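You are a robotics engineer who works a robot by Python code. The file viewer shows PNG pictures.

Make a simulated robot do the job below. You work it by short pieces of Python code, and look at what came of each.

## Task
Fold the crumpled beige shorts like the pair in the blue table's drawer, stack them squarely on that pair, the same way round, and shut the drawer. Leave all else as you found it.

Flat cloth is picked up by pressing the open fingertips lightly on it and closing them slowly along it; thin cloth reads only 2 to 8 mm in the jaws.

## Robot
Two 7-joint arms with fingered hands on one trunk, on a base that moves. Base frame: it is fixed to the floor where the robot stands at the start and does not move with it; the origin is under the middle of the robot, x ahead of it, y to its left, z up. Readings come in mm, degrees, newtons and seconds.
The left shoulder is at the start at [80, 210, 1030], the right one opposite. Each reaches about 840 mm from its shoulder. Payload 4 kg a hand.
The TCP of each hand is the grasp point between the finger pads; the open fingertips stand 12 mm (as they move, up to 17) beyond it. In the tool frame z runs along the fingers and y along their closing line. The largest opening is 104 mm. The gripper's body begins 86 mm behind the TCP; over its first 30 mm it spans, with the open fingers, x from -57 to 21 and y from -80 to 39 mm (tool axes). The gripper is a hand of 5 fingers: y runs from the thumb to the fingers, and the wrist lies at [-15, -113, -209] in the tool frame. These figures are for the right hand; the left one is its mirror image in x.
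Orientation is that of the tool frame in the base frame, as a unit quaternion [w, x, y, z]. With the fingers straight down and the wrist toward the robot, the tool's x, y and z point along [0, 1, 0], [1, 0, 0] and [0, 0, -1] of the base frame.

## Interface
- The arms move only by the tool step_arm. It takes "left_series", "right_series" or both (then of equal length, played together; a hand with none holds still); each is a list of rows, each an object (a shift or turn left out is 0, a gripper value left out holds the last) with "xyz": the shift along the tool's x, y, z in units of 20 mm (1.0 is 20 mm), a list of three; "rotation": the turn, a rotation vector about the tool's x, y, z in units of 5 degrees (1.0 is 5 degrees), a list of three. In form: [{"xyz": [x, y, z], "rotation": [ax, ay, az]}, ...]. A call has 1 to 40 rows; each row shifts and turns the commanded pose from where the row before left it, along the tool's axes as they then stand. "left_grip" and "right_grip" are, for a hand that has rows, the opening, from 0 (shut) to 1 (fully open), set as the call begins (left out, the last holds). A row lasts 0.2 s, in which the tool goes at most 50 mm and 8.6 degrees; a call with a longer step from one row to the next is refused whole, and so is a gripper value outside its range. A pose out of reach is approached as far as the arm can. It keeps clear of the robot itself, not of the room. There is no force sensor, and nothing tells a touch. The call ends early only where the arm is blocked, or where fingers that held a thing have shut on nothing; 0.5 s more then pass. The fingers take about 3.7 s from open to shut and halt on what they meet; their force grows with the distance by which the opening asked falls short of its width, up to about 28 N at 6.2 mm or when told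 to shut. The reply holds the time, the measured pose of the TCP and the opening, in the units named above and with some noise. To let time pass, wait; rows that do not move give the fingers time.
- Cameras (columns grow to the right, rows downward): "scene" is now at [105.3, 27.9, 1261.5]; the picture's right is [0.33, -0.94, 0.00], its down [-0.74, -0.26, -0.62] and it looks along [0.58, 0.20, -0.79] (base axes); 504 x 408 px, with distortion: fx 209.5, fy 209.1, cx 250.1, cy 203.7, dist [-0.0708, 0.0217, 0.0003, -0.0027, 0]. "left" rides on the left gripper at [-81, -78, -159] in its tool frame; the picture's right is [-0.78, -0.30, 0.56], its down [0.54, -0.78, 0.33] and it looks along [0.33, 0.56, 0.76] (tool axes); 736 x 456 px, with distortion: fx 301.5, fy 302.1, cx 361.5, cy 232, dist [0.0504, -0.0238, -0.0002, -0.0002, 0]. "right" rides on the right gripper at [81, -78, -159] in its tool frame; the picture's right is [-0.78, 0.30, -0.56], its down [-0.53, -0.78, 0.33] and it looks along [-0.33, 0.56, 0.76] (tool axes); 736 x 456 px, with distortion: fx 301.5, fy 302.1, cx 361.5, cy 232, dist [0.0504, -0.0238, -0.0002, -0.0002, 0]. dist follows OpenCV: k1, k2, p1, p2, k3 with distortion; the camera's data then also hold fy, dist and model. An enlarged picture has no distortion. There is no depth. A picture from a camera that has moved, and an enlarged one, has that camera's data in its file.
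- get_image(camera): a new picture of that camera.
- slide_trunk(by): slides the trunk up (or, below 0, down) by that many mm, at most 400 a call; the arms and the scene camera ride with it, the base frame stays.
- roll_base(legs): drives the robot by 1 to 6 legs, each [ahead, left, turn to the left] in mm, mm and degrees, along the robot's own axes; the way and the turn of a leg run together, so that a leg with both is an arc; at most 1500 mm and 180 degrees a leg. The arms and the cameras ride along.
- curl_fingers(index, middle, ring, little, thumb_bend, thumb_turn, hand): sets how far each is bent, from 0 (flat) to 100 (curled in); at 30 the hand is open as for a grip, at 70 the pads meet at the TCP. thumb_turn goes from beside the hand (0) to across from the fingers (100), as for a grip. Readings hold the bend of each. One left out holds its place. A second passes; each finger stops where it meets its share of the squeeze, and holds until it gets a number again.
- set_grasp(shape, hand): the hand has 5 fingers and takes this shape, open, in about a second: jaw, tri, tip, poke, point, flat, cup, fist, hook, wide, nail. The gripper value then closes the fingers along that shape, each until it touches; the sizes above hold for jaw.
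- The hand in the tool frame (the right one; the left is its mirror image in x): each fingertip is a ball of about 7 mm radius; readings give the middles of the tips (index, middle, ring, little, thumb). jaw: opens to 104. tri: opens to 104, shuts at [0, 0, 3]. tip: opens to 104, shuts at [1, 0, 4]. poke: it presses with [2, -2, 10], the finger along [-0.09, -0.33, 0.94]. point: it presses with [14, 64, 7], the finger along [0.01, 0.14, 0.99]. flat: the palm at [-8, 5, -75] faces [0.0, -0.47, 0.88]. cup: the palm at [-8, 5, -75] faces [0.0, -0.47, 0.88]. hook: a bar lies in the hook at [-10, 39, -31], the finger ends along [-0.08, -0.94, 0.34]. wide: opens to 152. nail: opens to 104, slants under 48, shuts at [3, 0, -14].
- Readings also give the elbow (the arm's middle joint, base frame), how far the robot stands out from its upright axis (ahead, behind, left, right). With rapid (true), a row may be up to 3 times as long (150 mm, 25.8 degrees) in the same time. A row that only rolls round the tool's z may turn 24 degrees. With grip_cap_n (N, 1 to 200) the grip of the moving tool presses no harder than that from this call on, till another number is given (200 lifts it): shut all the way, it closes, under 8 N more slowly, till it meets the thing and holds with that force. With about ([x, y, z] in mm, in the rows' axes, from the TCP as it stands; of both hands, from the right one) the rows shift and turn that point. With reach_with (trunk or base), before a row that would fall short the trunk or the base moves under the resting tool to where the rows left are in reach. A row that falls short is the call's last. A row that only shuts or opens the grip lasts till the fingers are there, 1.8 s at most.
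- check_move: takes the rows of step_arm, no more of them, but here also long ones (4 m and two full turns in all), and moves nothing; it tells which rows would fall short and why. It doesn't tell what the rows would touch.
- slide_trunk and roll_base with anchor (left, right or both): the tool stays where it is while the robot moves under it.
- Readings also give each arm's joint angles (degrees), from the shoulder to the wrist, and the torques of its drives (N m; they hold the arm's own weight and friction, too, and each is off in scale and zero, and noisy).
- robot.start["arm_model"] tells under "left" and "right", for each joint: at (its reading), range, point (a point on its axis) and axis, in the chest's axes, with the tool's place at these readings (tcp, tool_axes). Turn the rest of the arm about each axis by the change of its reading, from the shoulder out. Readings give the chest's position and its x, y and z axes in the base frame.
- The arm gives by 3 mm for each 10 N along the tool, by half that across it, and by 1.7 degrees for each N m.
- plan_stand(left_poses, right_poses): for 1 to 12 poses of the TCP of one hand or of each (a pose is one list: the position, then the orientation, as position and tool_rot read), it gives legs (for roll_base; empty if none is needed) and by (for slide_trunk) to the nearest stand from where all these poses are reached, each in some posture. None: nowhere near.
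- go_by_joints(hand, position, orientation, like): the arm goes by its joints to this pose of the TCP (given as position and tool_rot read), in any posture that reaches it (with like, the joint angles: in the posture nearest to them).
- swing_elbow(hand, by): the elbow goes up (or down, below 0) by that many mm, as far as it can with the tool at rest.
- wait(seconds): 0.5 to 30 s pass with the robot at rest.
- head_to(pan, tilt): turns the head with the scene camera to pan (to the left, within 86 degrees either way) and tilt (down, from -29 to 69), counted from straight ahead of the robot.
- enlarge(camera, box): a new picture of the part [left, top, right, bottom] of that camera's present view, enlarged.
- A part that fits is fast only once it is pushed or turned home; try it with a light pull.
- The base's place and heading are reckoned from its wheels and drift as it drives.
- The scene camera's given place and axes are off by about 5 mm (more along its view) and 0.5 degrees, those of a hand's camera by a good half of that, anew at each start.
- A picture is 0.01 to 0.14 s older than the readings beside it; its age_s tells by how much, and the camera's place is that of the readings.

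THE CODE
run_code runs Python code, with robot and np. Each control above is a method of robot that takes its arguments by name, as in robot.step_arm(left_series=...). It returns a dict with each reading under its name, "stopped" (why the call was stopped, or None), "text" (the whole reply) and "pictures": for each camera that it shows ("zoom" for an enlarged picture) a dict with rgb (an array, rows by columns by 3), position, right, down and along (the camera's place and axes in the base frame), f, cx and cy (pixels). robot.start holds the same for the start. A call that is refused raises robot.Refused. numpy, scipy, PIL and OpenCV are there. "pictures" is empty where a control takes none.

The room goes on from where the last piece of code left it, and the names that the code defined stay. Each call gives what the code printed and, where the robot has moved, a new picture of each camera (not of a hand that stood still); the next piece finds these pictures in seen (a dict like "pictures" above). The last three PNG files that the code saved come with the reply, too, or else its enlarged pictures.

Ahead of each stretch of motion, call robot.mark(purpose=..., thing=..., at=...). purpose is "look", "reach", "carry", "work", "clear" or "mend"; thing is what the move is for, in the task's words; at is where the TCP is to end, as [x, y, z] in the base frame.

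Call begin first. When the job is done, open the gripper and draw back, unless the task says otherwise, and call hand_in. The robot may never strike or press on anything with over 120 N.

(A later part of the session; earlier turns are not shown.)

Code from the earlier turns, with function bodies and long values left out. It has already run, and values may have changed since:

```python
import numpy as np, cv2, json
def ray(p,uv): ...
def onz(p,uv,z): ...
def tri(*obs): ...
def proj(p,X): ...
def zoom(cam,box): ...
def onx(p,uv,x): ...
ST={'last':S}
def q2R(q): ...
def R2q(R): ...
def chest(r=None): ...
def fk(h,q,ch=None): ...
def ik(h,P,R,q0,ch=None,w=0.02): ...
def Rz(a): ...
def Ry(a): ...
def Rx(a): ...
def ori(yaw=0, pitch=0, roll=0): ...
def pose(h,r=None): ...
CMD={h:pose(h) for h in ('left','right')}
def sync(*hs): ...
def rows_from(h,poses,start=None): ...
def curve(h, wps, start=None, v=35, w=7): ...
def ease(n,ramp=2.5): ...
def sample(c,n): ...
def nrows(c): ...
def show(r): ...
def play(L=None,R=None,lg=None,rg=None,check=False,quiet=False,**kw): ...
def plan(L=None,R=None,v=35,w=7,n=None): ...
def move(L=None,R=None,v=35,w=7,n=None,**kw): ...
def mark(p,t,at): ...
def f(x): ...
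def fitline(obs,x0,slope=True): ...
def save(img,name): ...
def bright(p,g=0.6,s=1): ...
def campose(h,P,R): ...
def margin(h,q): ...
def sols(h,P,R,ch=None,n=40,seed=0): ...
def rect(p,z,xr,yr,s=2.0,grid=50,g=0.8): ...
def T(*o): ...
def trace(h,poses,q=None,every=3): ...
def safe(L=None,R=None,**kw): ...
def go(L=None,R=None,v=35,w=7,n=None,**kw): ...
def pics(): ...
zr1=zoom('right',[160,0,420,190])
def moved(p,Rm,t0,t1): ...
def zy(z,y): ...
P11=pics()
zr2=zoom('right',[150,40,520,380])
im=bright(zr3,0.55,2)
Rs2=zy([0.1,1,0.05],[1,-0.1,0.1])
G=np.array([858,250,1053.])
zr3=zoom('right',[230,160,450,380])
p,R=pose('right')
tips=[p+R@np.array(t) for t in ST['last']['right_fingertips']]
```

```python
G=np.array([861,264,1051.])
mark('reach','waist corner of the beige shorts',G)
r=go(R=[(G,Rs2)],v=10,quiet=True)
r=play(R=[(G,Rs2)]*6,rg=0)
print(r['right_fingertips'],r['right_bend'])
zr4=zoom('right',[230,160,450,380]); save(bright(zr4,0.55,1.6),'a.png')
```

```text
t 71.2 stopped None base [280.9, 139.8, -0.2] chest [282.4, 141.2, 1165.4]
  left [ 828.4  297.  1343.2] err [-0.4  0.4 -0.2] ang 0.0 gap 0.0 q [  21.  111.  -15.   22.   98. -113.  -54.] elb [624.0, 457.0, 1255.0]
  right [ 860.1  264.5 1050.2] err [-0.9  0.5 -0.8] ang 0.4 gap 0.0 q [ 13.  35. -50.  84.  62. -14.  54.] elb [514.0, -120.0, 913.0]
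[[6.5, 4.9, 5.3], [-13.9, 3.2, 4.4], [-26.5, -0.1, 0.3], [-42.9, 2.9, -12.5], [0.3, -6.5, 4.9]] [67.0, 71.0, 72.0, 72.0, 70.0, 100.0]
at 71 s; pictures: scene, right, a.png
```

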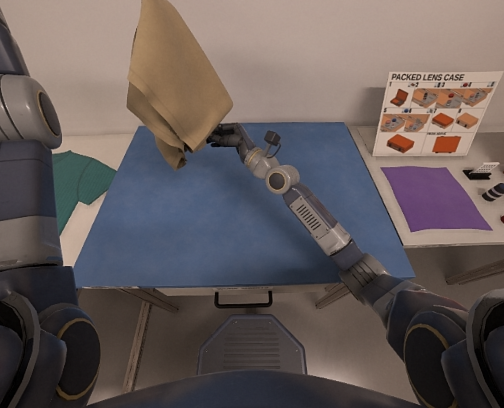

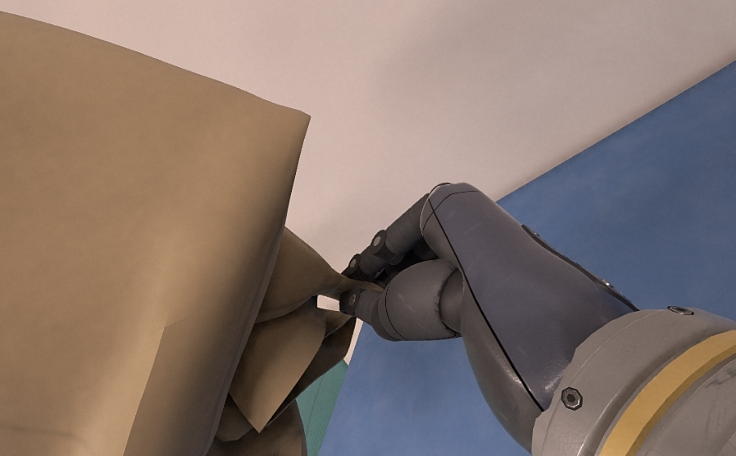

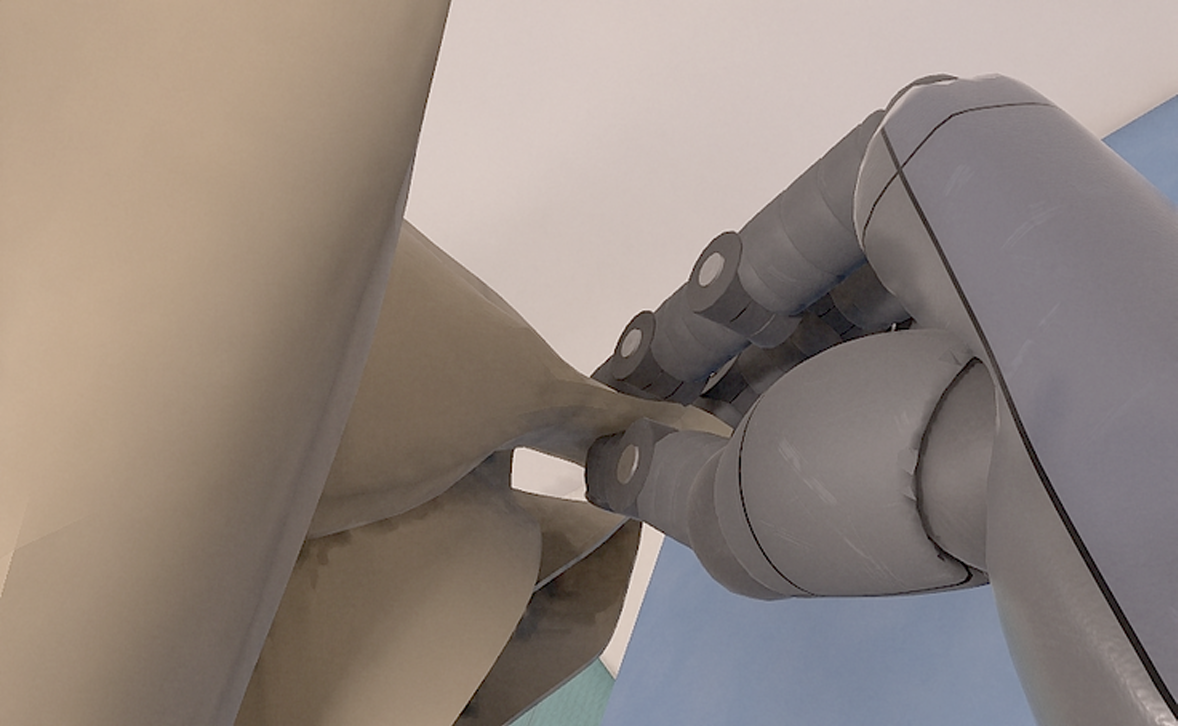

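```python
wr=[([850,170,1130],zy([0.3,0.8,-0.45],[1,-0.2,0.2])),([830,90,1340],ori(15,35))]
wl=[([820,330,1290],ori(-70,32)),([810,330,1230],ori(-55,35))]
a,b=plan(L=wl,R=wr,v=22,w=6)
print([int(np.linalg.norm(x[0]-y[0])) for x,y in zip(a,b)])
trace('left',a,every=6);trace('right',b,every=6)
mark('work','beige shorts (hang from the waist corner)',wr[-1][0])
r=safe(a,b)
print(r['right_fingertips'],r['right_bend'])
```

```text
[293, 285, 274, 263, 254, 247, 239, 232, 226, 221, 218, 217, 219, 223, 231, 240, 253, 261, 264]
   [ 828.6  297.8 1342.3] [  21.  111.  -15.   22.   98. -113.  -55.] e 0.0 elb [ 626.  458. 1254.] wr [ 833.  501. 1467.]
   [ 823.3  324.9 1309.7] [  28.   97.  -13.   47.   97. -106.  -40.] e 0.0 elb [ 621.  498. 1181.] wr [ 788.  528. 1430.]
   [ 816.4  330.  1268.4] [ 33.  84. -13.  70.  92. -99. -29.] e 0.0 elb [ 605.  516. 1113.] wr [ 739.  525. 1382.]
   [ 810.  330. 1230.] [ 36.  73. -14.  85.  86. -93. -22.] e 0.0 elb [ 584.  520. 1059.] wr [ 700.  513. 1336.]
   [ 860.6  260.2 1053.2] [ 12.  35. -48.  85.  59. -15.  56.] e 0.0 elb [ 515. -118.  912.] wr [ 728.   65. 1020.]
   [ 850.2  171.4 1128. ] [ 15.  48. -38. 106.  27. -63.  74.] e 0.0 elb [ 564. -136.  953.] wr [ 679.   15. 1186.]
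   [ 839.   114.5 1234.8] [ 19.  78. -37. 103.  38. -86.  57.] e 0.0 elb [ 633. -174. 1089.] wr [ 653.    1. 1332.]
   [ 830.   90. 1340.] [ 18. 103. -37.  89.  45. -94.  37.] e 0.0 elb [ 639. -172. 1216.] wr [ 628.   20. 1446.]
t 76.1 stopped None base [280.9, 139.8, -0.2] chest [282.1, 141.1, 1166.6]
  left [ 809.1  329.  1229.8] err [-0.9 -1.  -0.2] ang 0.3 gap 0.0 q [ 38.  74. -17.  86.  88. -91. -21.] elb [577.0, 529.0, 1063.0]
  right [ 829.5   92.3 1339.6] err [-0.5  2.3 -0.4] ang 0.3 gap 0.0 q [ 18. 103. -37.  90.  44. -94.  37.] elb [638.0, -171.0, 1216.0]
[[6.7, 5.8, 4.9], [-13.5, 2.2, 3.6], [-26.5, -0.1, 0.3], [-42.9, 2.9, -12.5], [-0.5, -4.6, 2.9]] [66.0, 71.0, 72.0, 72.0, 70.0, 100.0]
at 76 s; pictures: scene, right, left
```

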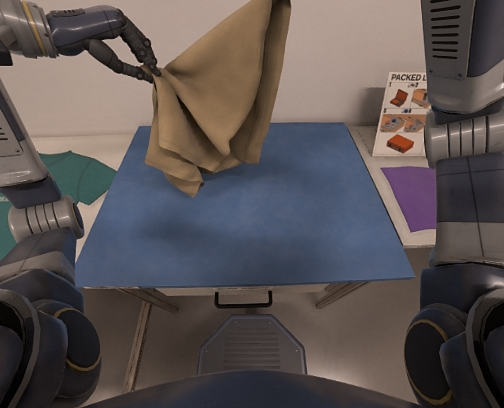

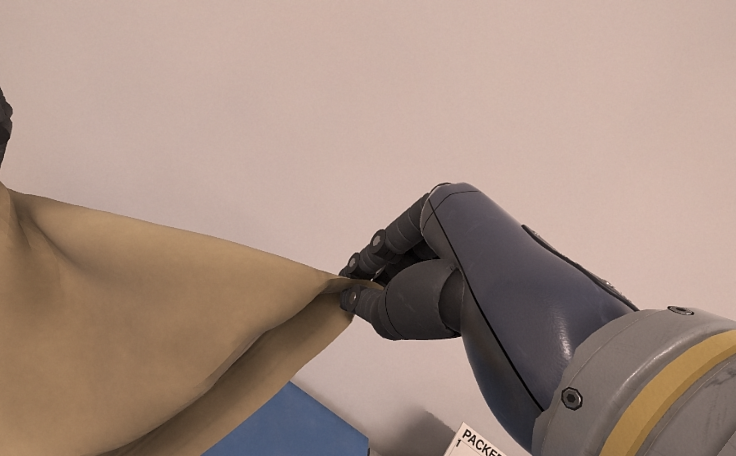

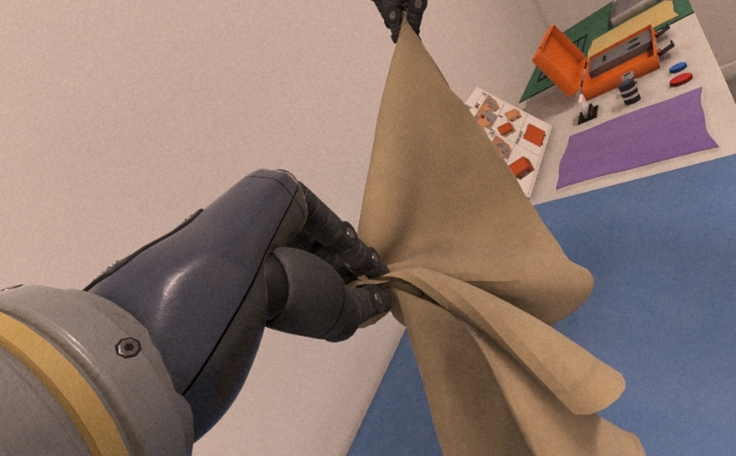

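```python
p,R=CMD['left']
mark('clear','crotch of the beige shorts',[800,400,1100])
r=play(L=[(p,R)]*3,lg=0.6,quiet=True)
r=go(L=[(p-R[:,2]*35+[0,25,0],R),([800,400,1110],zy([0.35,-1,-0.35],[1,0.35,0.4]))],v=25,lg=0.75)
robot.wait(seconds=1.0)
P12=pics()
zs1=zoom('scene',[190,0,380,235]); save(bright(zs1,0.7,2.2),'a.png')
```

```text
t 82.1 stopped None base [280.9, 139.8, -0.2] chest [281.7, 141.1, 1165.8]
  left [ 799.7  398.6 1109.8] err [-0.3 -1.4 -0.2] ang 0.2 gap 76.1 q [ 45.  33.  -9. 101.  80. -78.  20.] elb [459.0, 459.0, 904.0]
  right [ 829.3   92.  1339.4] err [-0.7  2.  -0.6] ang 0.4 gap 0.0 q [ 18. 103. -37.  90.  44. -94.  36.] elb [637.0, -171.0, 1216.0]
at 84 s; pictures: scene, left, a.png
```

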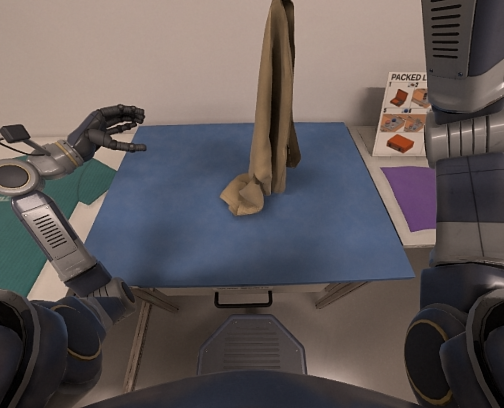

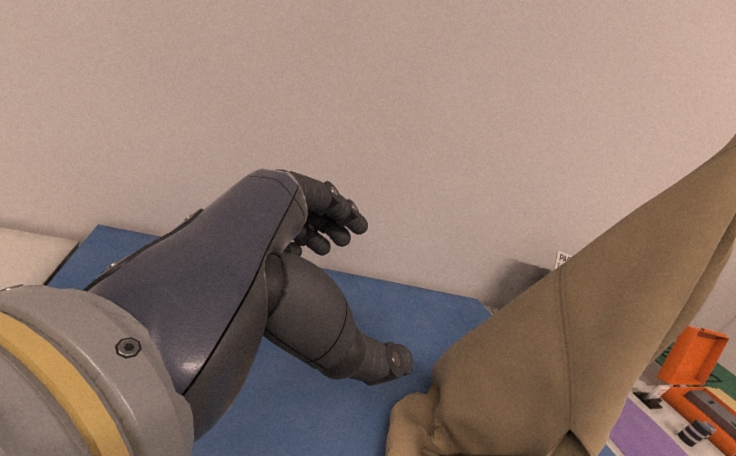

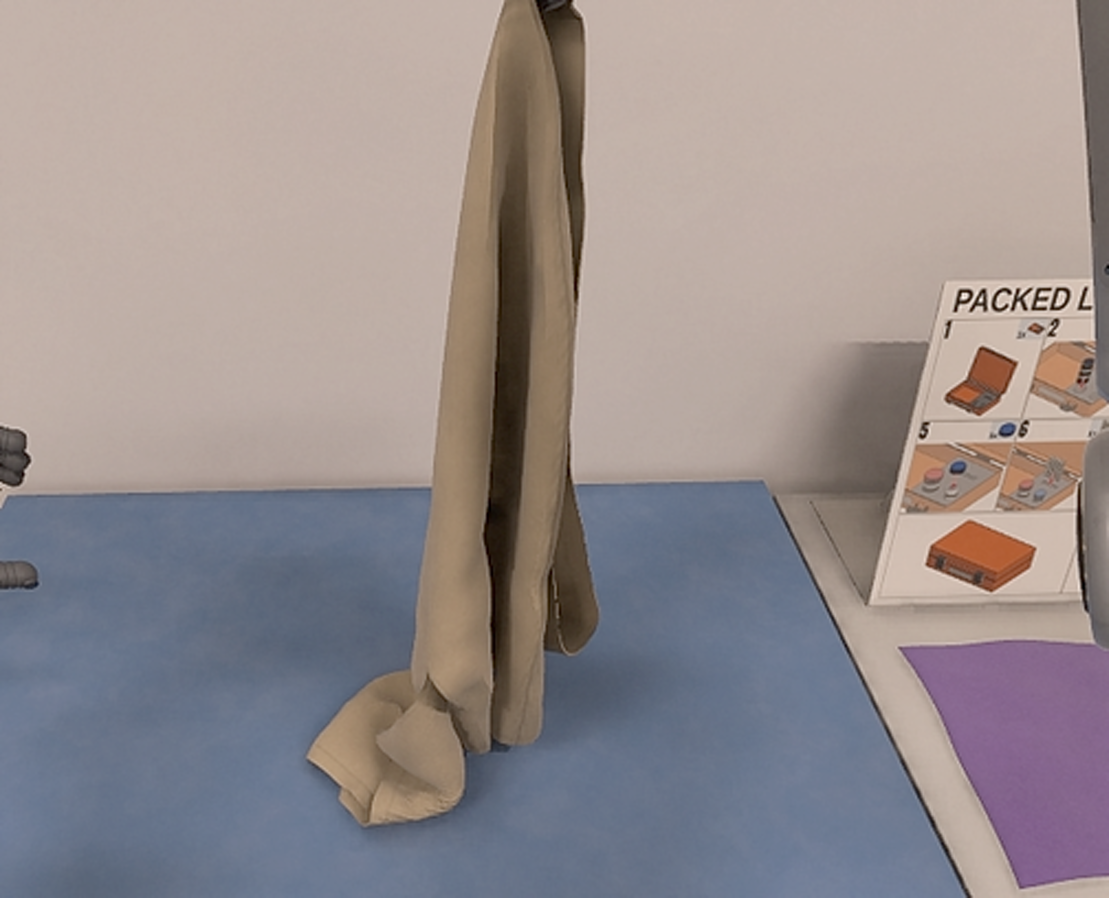

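```python
zs2=zoom('scene',[250,100,330,205]); save(bright(zs2,0.55,2.2),'a.png')
zs3=zoom('scene',[250,0,330,105]); save(bright(zs3,0.55,2.2),'b.png')
zl2=zoom('left',[380,150,736,456]); save(bright(zl2,0.6,1.6),'c.png')
```

```text
at 85 s; pictures: a.png, b.png, c.png
```

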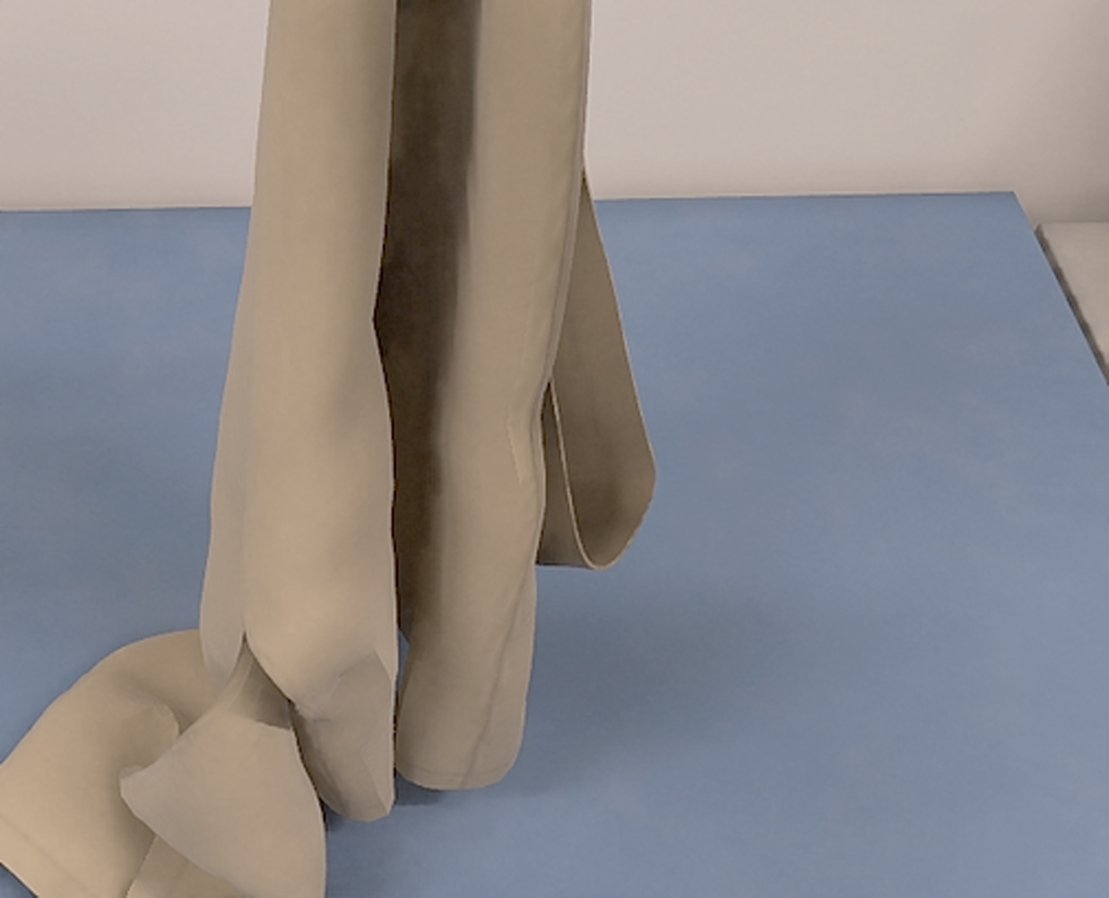

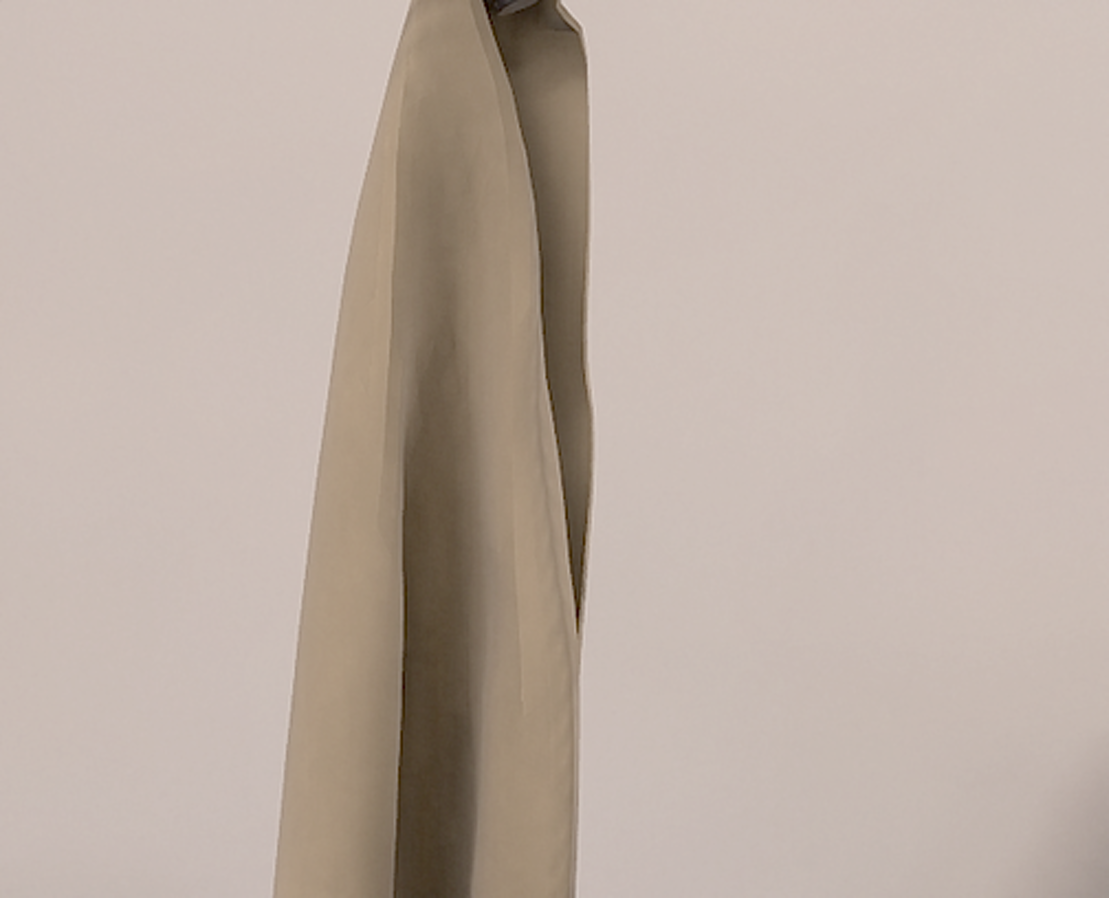

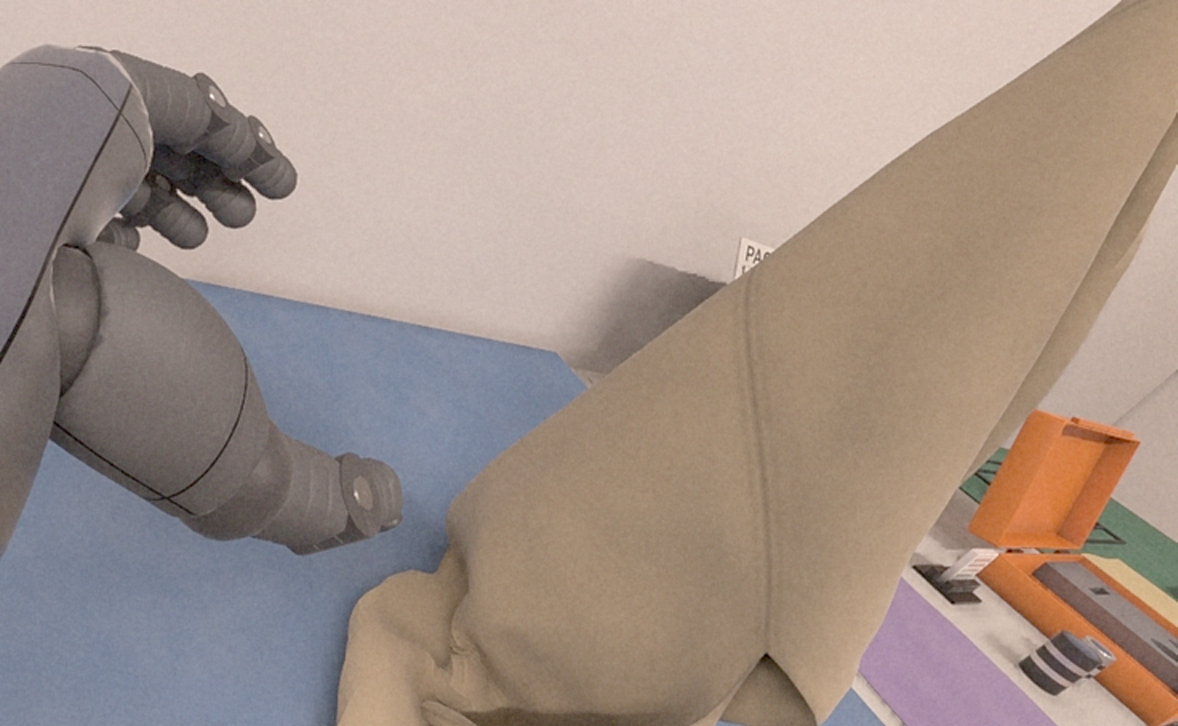

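```python
o,v=ray(zs2,(600/2.2,565/2.2)); pr=pose('right')[0]
for d in range(560,720,20): print(o+v*d,round(np.linalg.norm(o+v*d-pr)),end='; ')
print()
def chest_at(x,y,hd,z): return np.array([x,y,z],float),Rz(hd)
ch=chest_at(270,280,-30,1166)
qr=np.array(ST['last']['right_joint angles']); ql=np.array([45,80,-40,90,70,-90,0.])
for P,R in [([830,92,1340],ori(15,35)),([930,150,1210],ori(15,35)),([780,150,1140],ori(15,35)),([660,150,980],ori(15,35)),([610,350,1320],ori(25,35)),([610,-50,870],ori(15,40))]:
    qr,e=ik('right',np.array(P,float),R,qr,ch); print('R',P,qr.round(0),round(e,1),fk('right',qr,ch)[2][3].round(0))
for P,R in [([980,260,1030],ori(-40,5)),([980,120,850],ori(-20,0)),([972,350,1320],ori(-20,15)),([972,-50,870],ori(-30,15))]:
    ql,e=ik('left',np.array(P,float),R,ql,ch); print('L',P,ql.round(0),round(e,1),fk('left',ql,ch)[2][3].round(0))
```

```text
[ 776.4   22.  1009.4] 341; [790.4  17.7 995.7] 354; [804.3  13.5 982. ] 367; [818.2   9.2 968.3] 380; [832.1   4.9 954.6] 395; [846.1   0.7 940.9] 409; [860.   -3.6 927.2] 424; [873.9  -7.9 913.4] 440; 
R [830, 92, 1340] [ -2. 101. -37.  64.  55. -72.  12.] 0.0 [ 489.  -92. 1205.]
R [930, 150, 1210] [-13.  88. -45.  53.  45. -52.  12.] 0.0 [ 515.  -42. 1144.]
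R [780, 150, 1140] [  2.  68. -49. 100.  32. -68.  28.] 0.0 [ 454. -102. 1041.]
R [660, 150, 980] [ 33.  33. -83. 125.   8. -57.  28.] 0.0 [286. -95. 912.]
R [610, 350, 1320] [-29. 106. -44.  95.  43. -99.  49.] 0.0 [ 524.   38. 1235.]
R [610, -50, 870] [ 15.  -4.   2. 107.  69. -67. -69.] 0.0 [204.  88. 868.]
L [980, 260, 1030] [ 48.  72. -48.  74.  57. -80.  -1.] 0.0 [ 704.  524. 1061.]
L [980, 120, 850] [ 24.  61. -58.  55.  29. -64.  34.] 0.0 [ 701.  412. 1015.]
L [972, 350, 1320] [ 48. 105. -29.  59.  53. -99.   9.] 0.0 [ 718.  522. 1230.]
L [972, -50, 870] [  1.  66. -53.  35.  17. -44.  40.] 0.0 [ 685.  304. 1034.]
at 85 s; pictures: none, as the robot has not moved
```

```python
mark('reach','second waist corner of the beige shorts',[980,260,1050])
r=go(L=[([906,478,1050],ori(-10,5))],v=30,w=8,quiet=True)
print(r['left_elbow'])
r=robot.roll_base(legs=[[-47,134,-30]],anchor='right'); ST['last']=r; sync(); show(r)
r=robot.head_to(pan=22,tilt=55); ST['last']=r
```

```text
[557.0, 542.0, 1046.0]
t 92.8 stopped None base [268.8, 282.7, -29.5] chest [272.6, 279.0, 1166.6]
  left [ 979.9  261.8 1049.3] err [0. 0. 0.] ang 0.0 gap 76.1 q [ 41.  70. -34.  74.  48. -88.  -5.] elb [708.0, 490.0, 1046.0]
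  right [ 832.    93.9 1339.1] err [0. 0. 0.] ang 0.0 gap 0.0 q [ -1. 101. -37.  66.  56. -72.  12.] elb [490.0, -96.0, 1207.0]
at 94 s; pictures: scene, left
```

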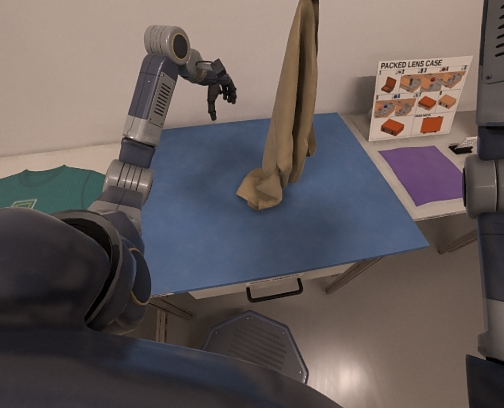

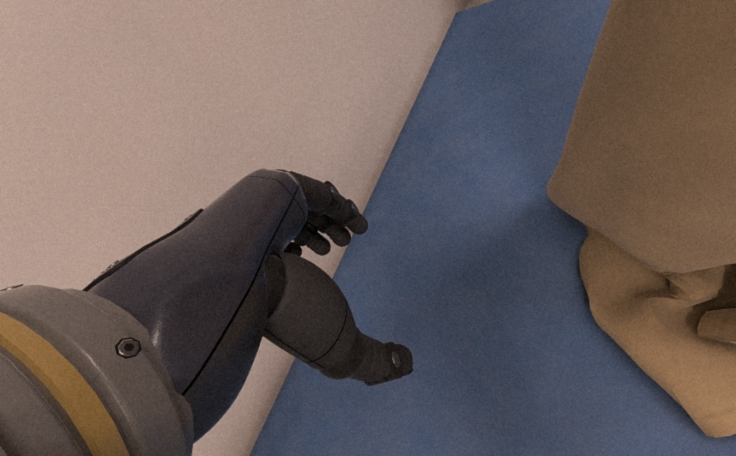

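```python
Rr=ori(15,35)
wr=[([925,90,1275],Rr),([925,95,1195],Rr),([810,115,1120],Rr),([665,130,975],Rr)]
mark('work','beige shorts (lay the waistband out)',wr[-1][0])
r=go(R=wr,v=24)
zs1=zoom('scene',[200,110,360,250]); save(bright(zs1,0.7,2.2),'a.png')
```

```text
t 100.0 stopped None base [268.8, 282.7, -29.5] chest [271.2, 279.1, 1166.6]
  left [ 979.3  261.5 1049.6] err [-0.6 -0.3  0.3] ang 0.1 gap 76.1 q [ 41.  70. -34.  74.  48. -88.  -5.] elb [709.0, 490.0, 1047.0]
  right [665.  128.9 974.1] err [ 0.  -1.1 -0.9] ang 0.1 gap 0.0 q [ 38.  22. -77. 125.  14. -56.  11.] elb [258.0, -49.0, 887.0]
at 100 s; pictures: scene, right, a.png
```

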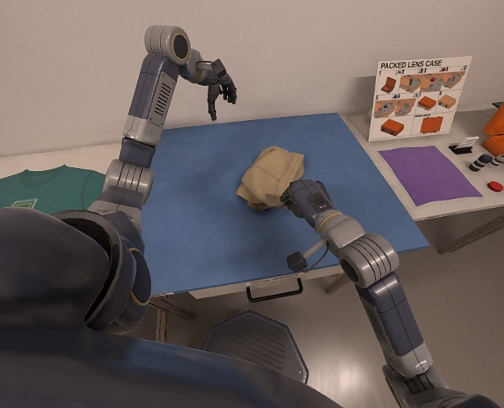

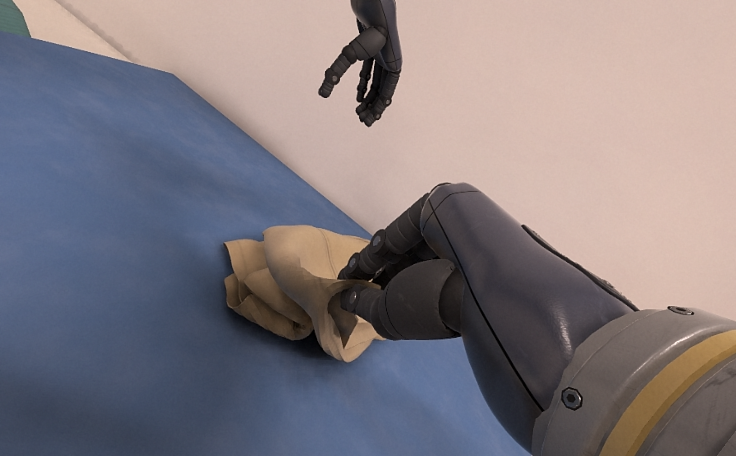

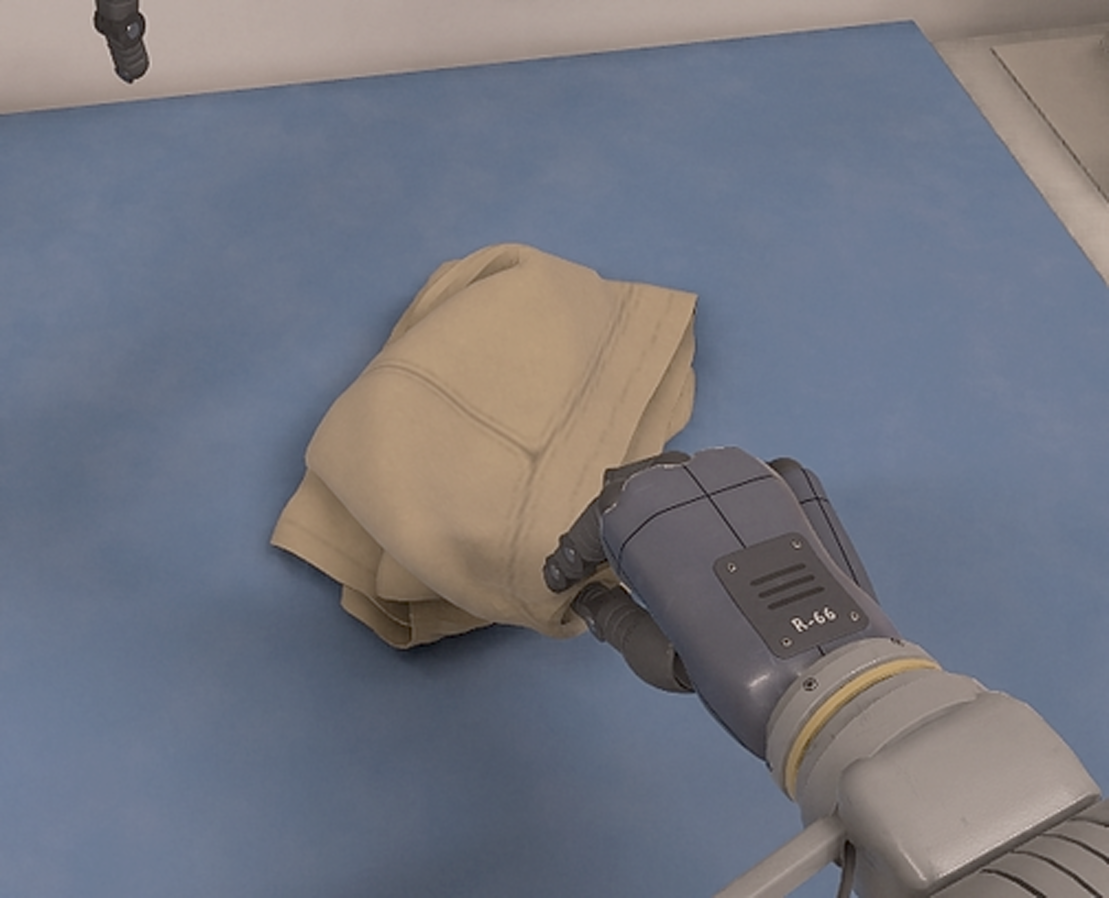

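```python
P13=pics()
X=onz(zs1,(697/2.2,295/2.2),860); print(X,proj(P13['left'],X))
save(P13['left']['rgb'],'c.png')
zs2=zoom('scene',[262,140,322,185]); save(bright(zs2,0.7,2.2),'a.png')
u,v=proj(P13['left'],X)[0]
zl2=zoom('left',[u-100,max(0,v-70),min(736,u+100),v+90]); save(bright(zl2,0.7,1.5),'b.png')
```

```text
[938.2 -26.4 860. ] [[605.4 107.9]]
at 100 s; pictures: c.png, a.png, b.png
```

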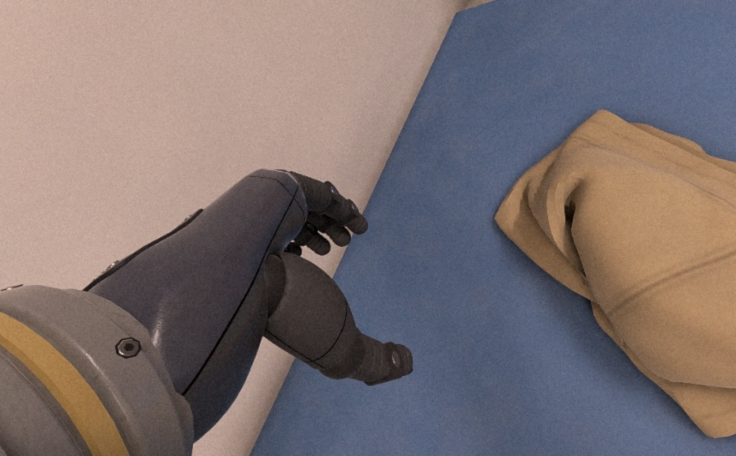

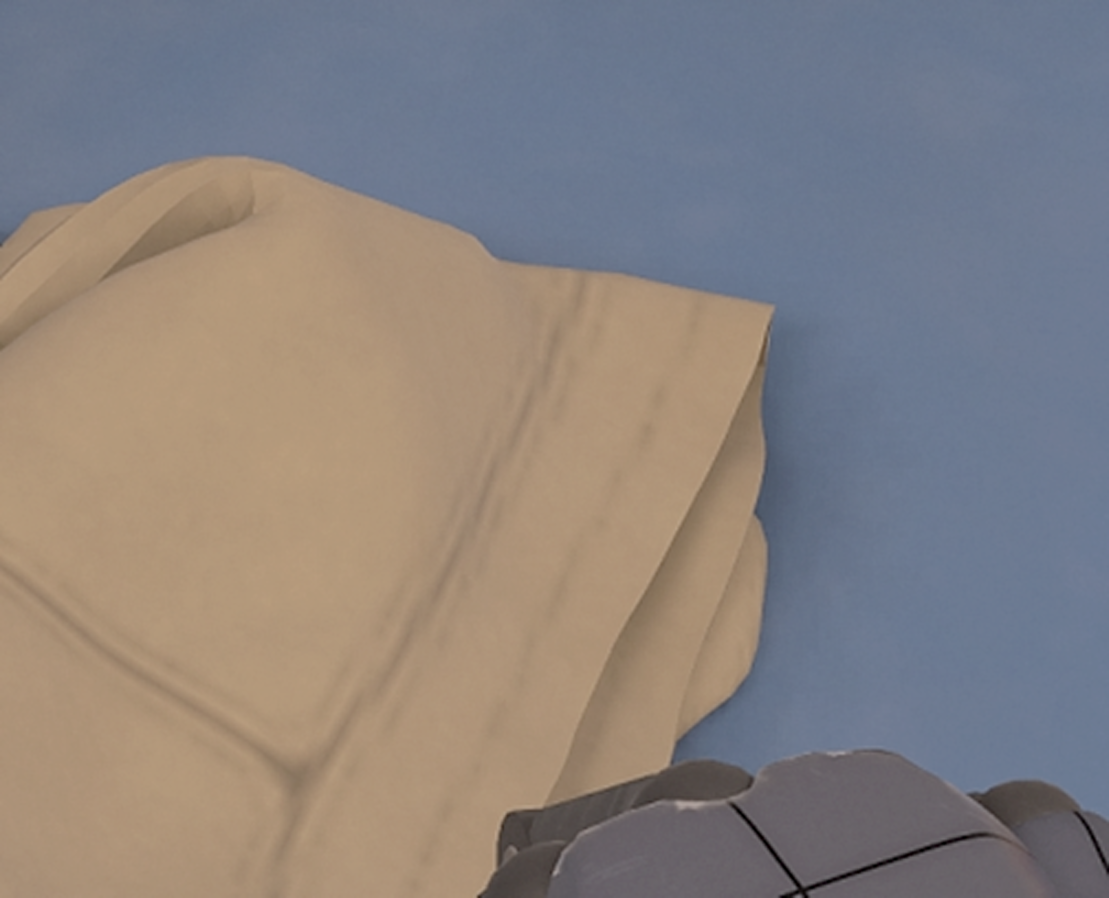

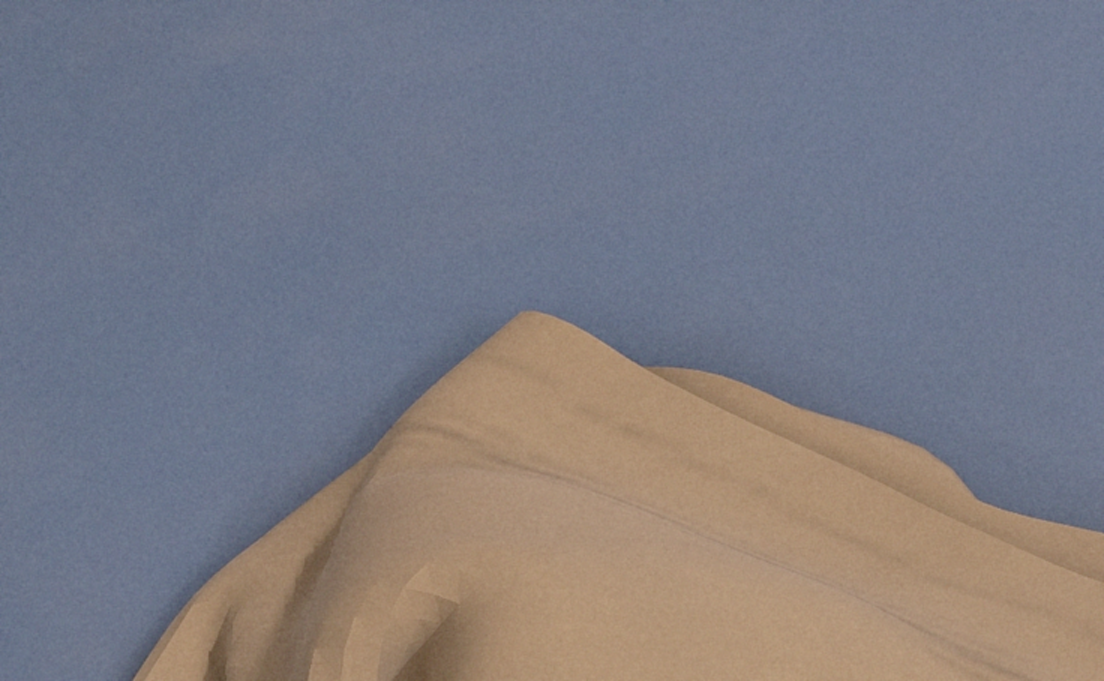

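```python
print('corner',T((zs2,(774,306),2.2),(zl2,(530,312),1.5)))
print('band end',T((zs2,(582,272),2.2),(zl2,(410,428),1.5)))
c=onz(zs2,(305/2.2,775/2.2),900); print('centre',c,proj(P13['left'],c))
print('hump',T((zs2,(262,200),2.2),(zl2,(440,585),1.5)))
print('under lobe',T((zs2,(755,515),2.2),(zl2,(810,410),1.5)))
print(onz(zs2,(535/2.2,740/2.2),900))
save(rect(zs1,870,(650,1050),(-120,280),g=0.8),'a.png')
```

```text
corner (array([942.8, -28.8, 855.4]), [0.6, 0.6])
band end (array([959.3,   7.5, 854.6]), [0.3, 0.3])
centre [791.6 107.6 900. ] [[811.2 234.9]]
hump (array([925.3,  88.4, 911.8]), [0.4, 0.4])
under lobe (array([883.5,  -5.1, 853.4]), [4.3, 4.3])
[794.2  66.3 900. ]
at 100 s; pictures: a.png
```

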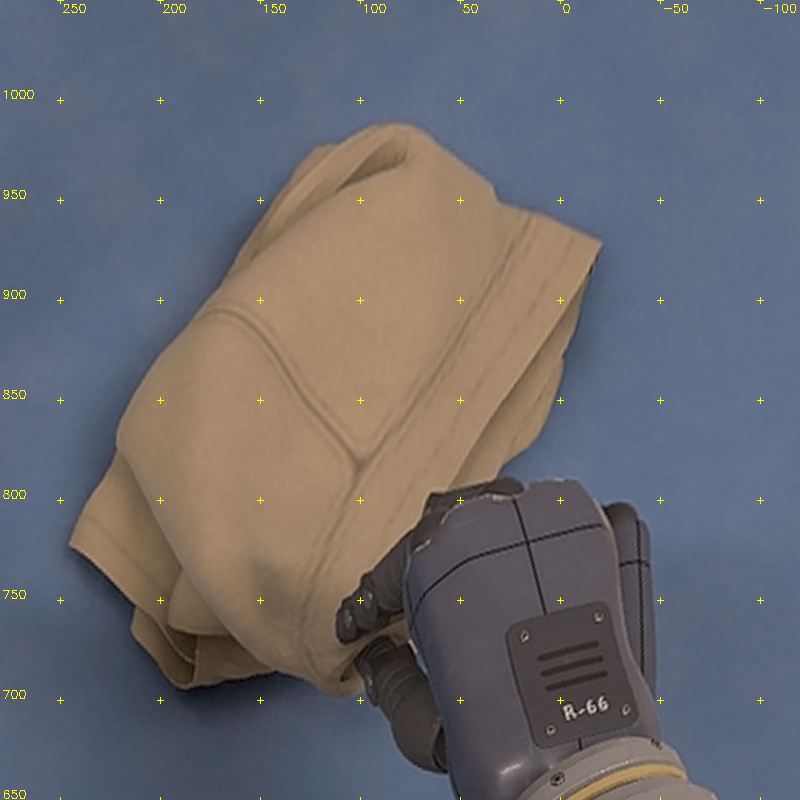

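```python
Rl=ori(-25,0); G=np.array([943,-8,849.])
wl=[([965,90,985],ori(-30,3)),(G+[0,0,45],Rl)]
a,b=plan(L=wl,v=28); trace('left',a,every=4)
mark('reach','second waist corner of the beige shorts',G)
r=safe(a,None,lg=0.48)
print(r['left_fingertips'])
zl3=zoom('left',[300,170,560,400]); save(bright(zl3,0.7,1.5),'b.png')
```

```text
[ 979.7  256.  1048.4] [ 40.  70. -35.  73.  48. -88.  -4.] e 0.0 elb [ 710.  485. 1047.] wr [ 889.  351. 1248.]
   [ 973.1  158.5 1019.4] [ 28.  69. -40.  68.  38. -83.  10.] e 0.0 elb [ 718.  430. 1047.] wr [ 877.  242. 1221.]
   [961.1  65.6 968.8] [ 15.  69. -44.  57.  29. -76.  24.] e 0.0 elb [ 712.  366. 1048.] wr [ 862.  138. 1173.]
   [944.1  -4.5 898.4] [  2.  69. -47.  41.  24. -67.  33.] e 0.0 elb [ 694.  309. 1048.] wr [ 847.   58. 1107.]
   [943.  -8. 894.] [  2.  69. -47.  40.  24. -66.  34.] e 0.0 elb [ 692.  306. 1048.] wr [ 846.   54. 1103.]
t 103.9 stopped None base [268.8, 282.7, -29.5] chest [271.1, 277.9, 1165.9]
  left [942.1  -9.  894.6] err [-0.9 -1.   0.6] ang 0.1 gap 50.1 q [  2.  69. -46.  41.  22. -67.  34.] elb [690.0, 306.0, 1045.0]
  right [664.1 128.5 974.4] err [-0.9 -1.5 -0.6] ang 0.2 gap 0.0 q [ 37.  22. -77. 125.  14. -56.  11.] elb [258.0, -49.0, 886.0]
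[[-5.8, 32.2, 4.3], [10.7, 32.3, 4.7], [26.8, 33.1, -0.4], [43.2, 34.7, -12.2], [0.3, -33.1, 2.8]]
at 104 s; pictures: scene, left, b.png
```

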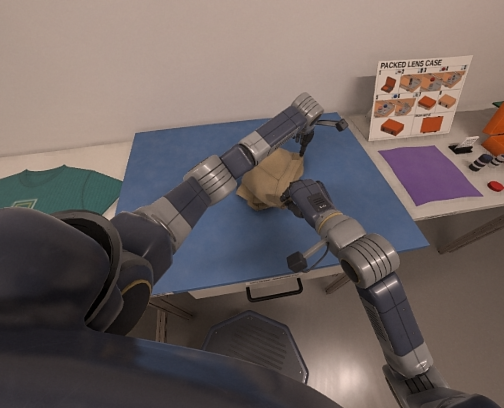

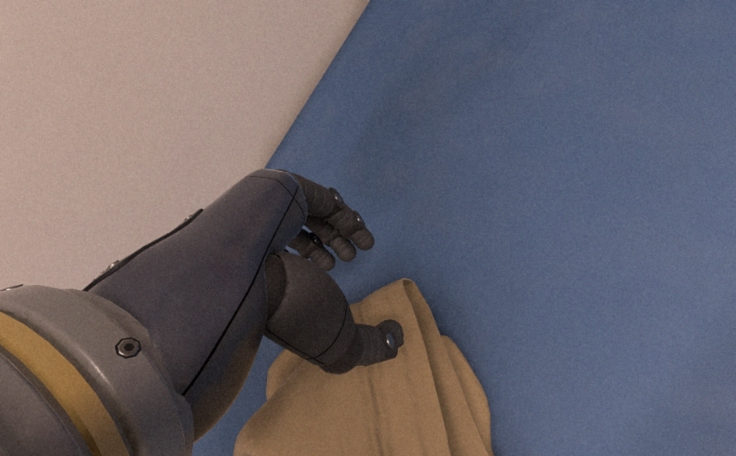

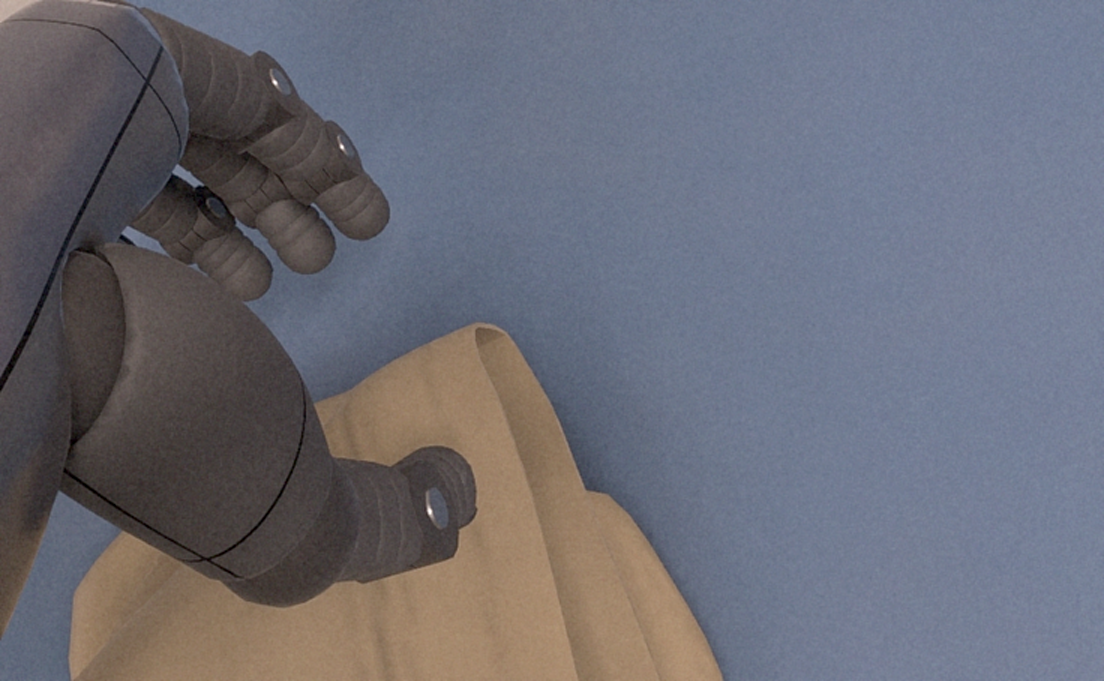

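```python
print('corner',T((zl3,(478,326),1.5),(zl2,(530,312),1.5)),T((zl3,(478,326),1.5),(zs2,(774,306),2.2)))
print('band end',T((zl3,(335,398),1.5),(zl2,(410,428),1.5)))
print(ST['last']['left_joint torques'])
G=np.array([945,-8,851.])
r=go(L=[(G,Rl)],v=12)
print(r['left_fingertips'],r['left_joint torques'])
zl4=zoom('left',[300,170,560,400]); save(bright(zl4,0.7,1.5),'b.png')
```

```text
corner (array([942.1, -24.6, 860.2]), [0.7, 0.7]) (array([940.7, -26.1, 860.4]), [2.2, 2.2])
band end (array([959. ,  12.7, 863.3]), [2.4, 2.4])
[-0.41, 16.53, 1.3, 5.74, -0.31, 0.5, -0.05]
t 105.4 stopped None base [268.8, 282.7, -29.5] chest [269.7, 278.4, 1167.7]
  left [944.3  -8.9 856.5] err [-0.7 -0.9  5.5] ang 0.2 gap 50.6 q [  1.  67. -48.  37.  23. -61.  35.] elb [685.0, 306.0, 1037.0]
  right [663.4 128.6 974.6] err [-1.6 -1.4 -0.4] ang 0.2 gap 0.0 q [ 38.  22. -78. 125.  14. -55.  10.] elb [257.0, -48.0, 887.0]
[[-5.8, 32.2, 4.3], [10.7, 32.3, 4.7], [26.8, 33.1, -0.4], [43.2, 34.7, -12.2], [0.0, -34.0, 3.7]] [-0.89, 12.23, 0.63, 3.17, -0.13, 0.08, -0.17]
at 106 s; pictures: scene, left, b.png
```

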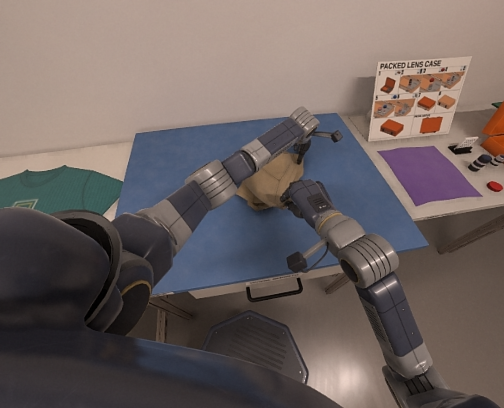

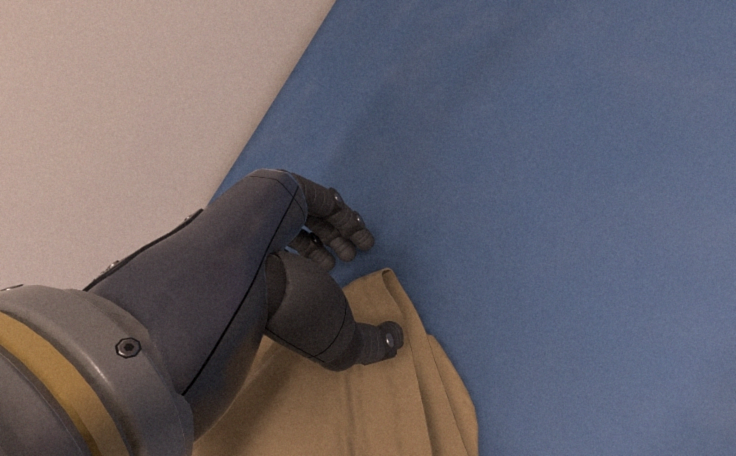

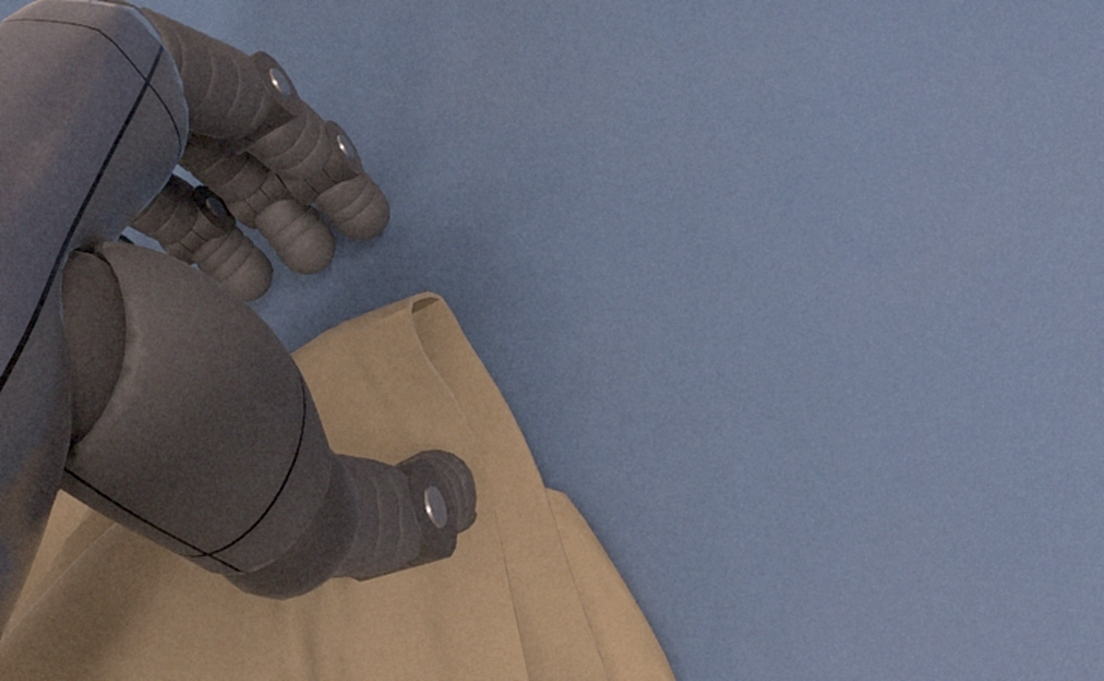

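```python
G=np.array([945,-8,856.])
r=play(L=[(G,Rl)]*8,lg=0)
print(r['left_fingertips'],r['left_bend'],r['left_joint torques'])
zl4=zoom('left',[300,170,560,400]); save(bright(zl4,0.7,1.5),'b.png')
```

```text
t 107.7 stopped None base [268.8, 282.7, -29.5] chest [271.0, 278.0, 1167.5]
  left [944.8  -8.4 857. ] err [-0.2 -0.4  1. ] ang 0.1 gap 0.0 q [  1.  67. -48.  37.  22. -62.  35.] elb [685.0, 307.0, 1036.0]
  right [664.1 128.5 974.5] err [-0.9 -1.5 -0.5] ang 0.2 gap 0.0 q [ 38.  22. -78. 125.  14. -56.  11.] elb [257.0, -48.0, 887.0]
[[-6.5, 5.0, 5.1], [10.6, 4.8, 4.0], [26.7, 5.3, 0.5], [43.0, 3.8, -12.1], [-0.3, -10.8, 3.3]] [67.0, 70.0, 71.0, 71.0, 70.0, 100.0] [-1.09, 16.58, 1.15, 5.61, -0.31, 0.49, -0.05]
at 108 s; pictures: scene, left, b.png
```

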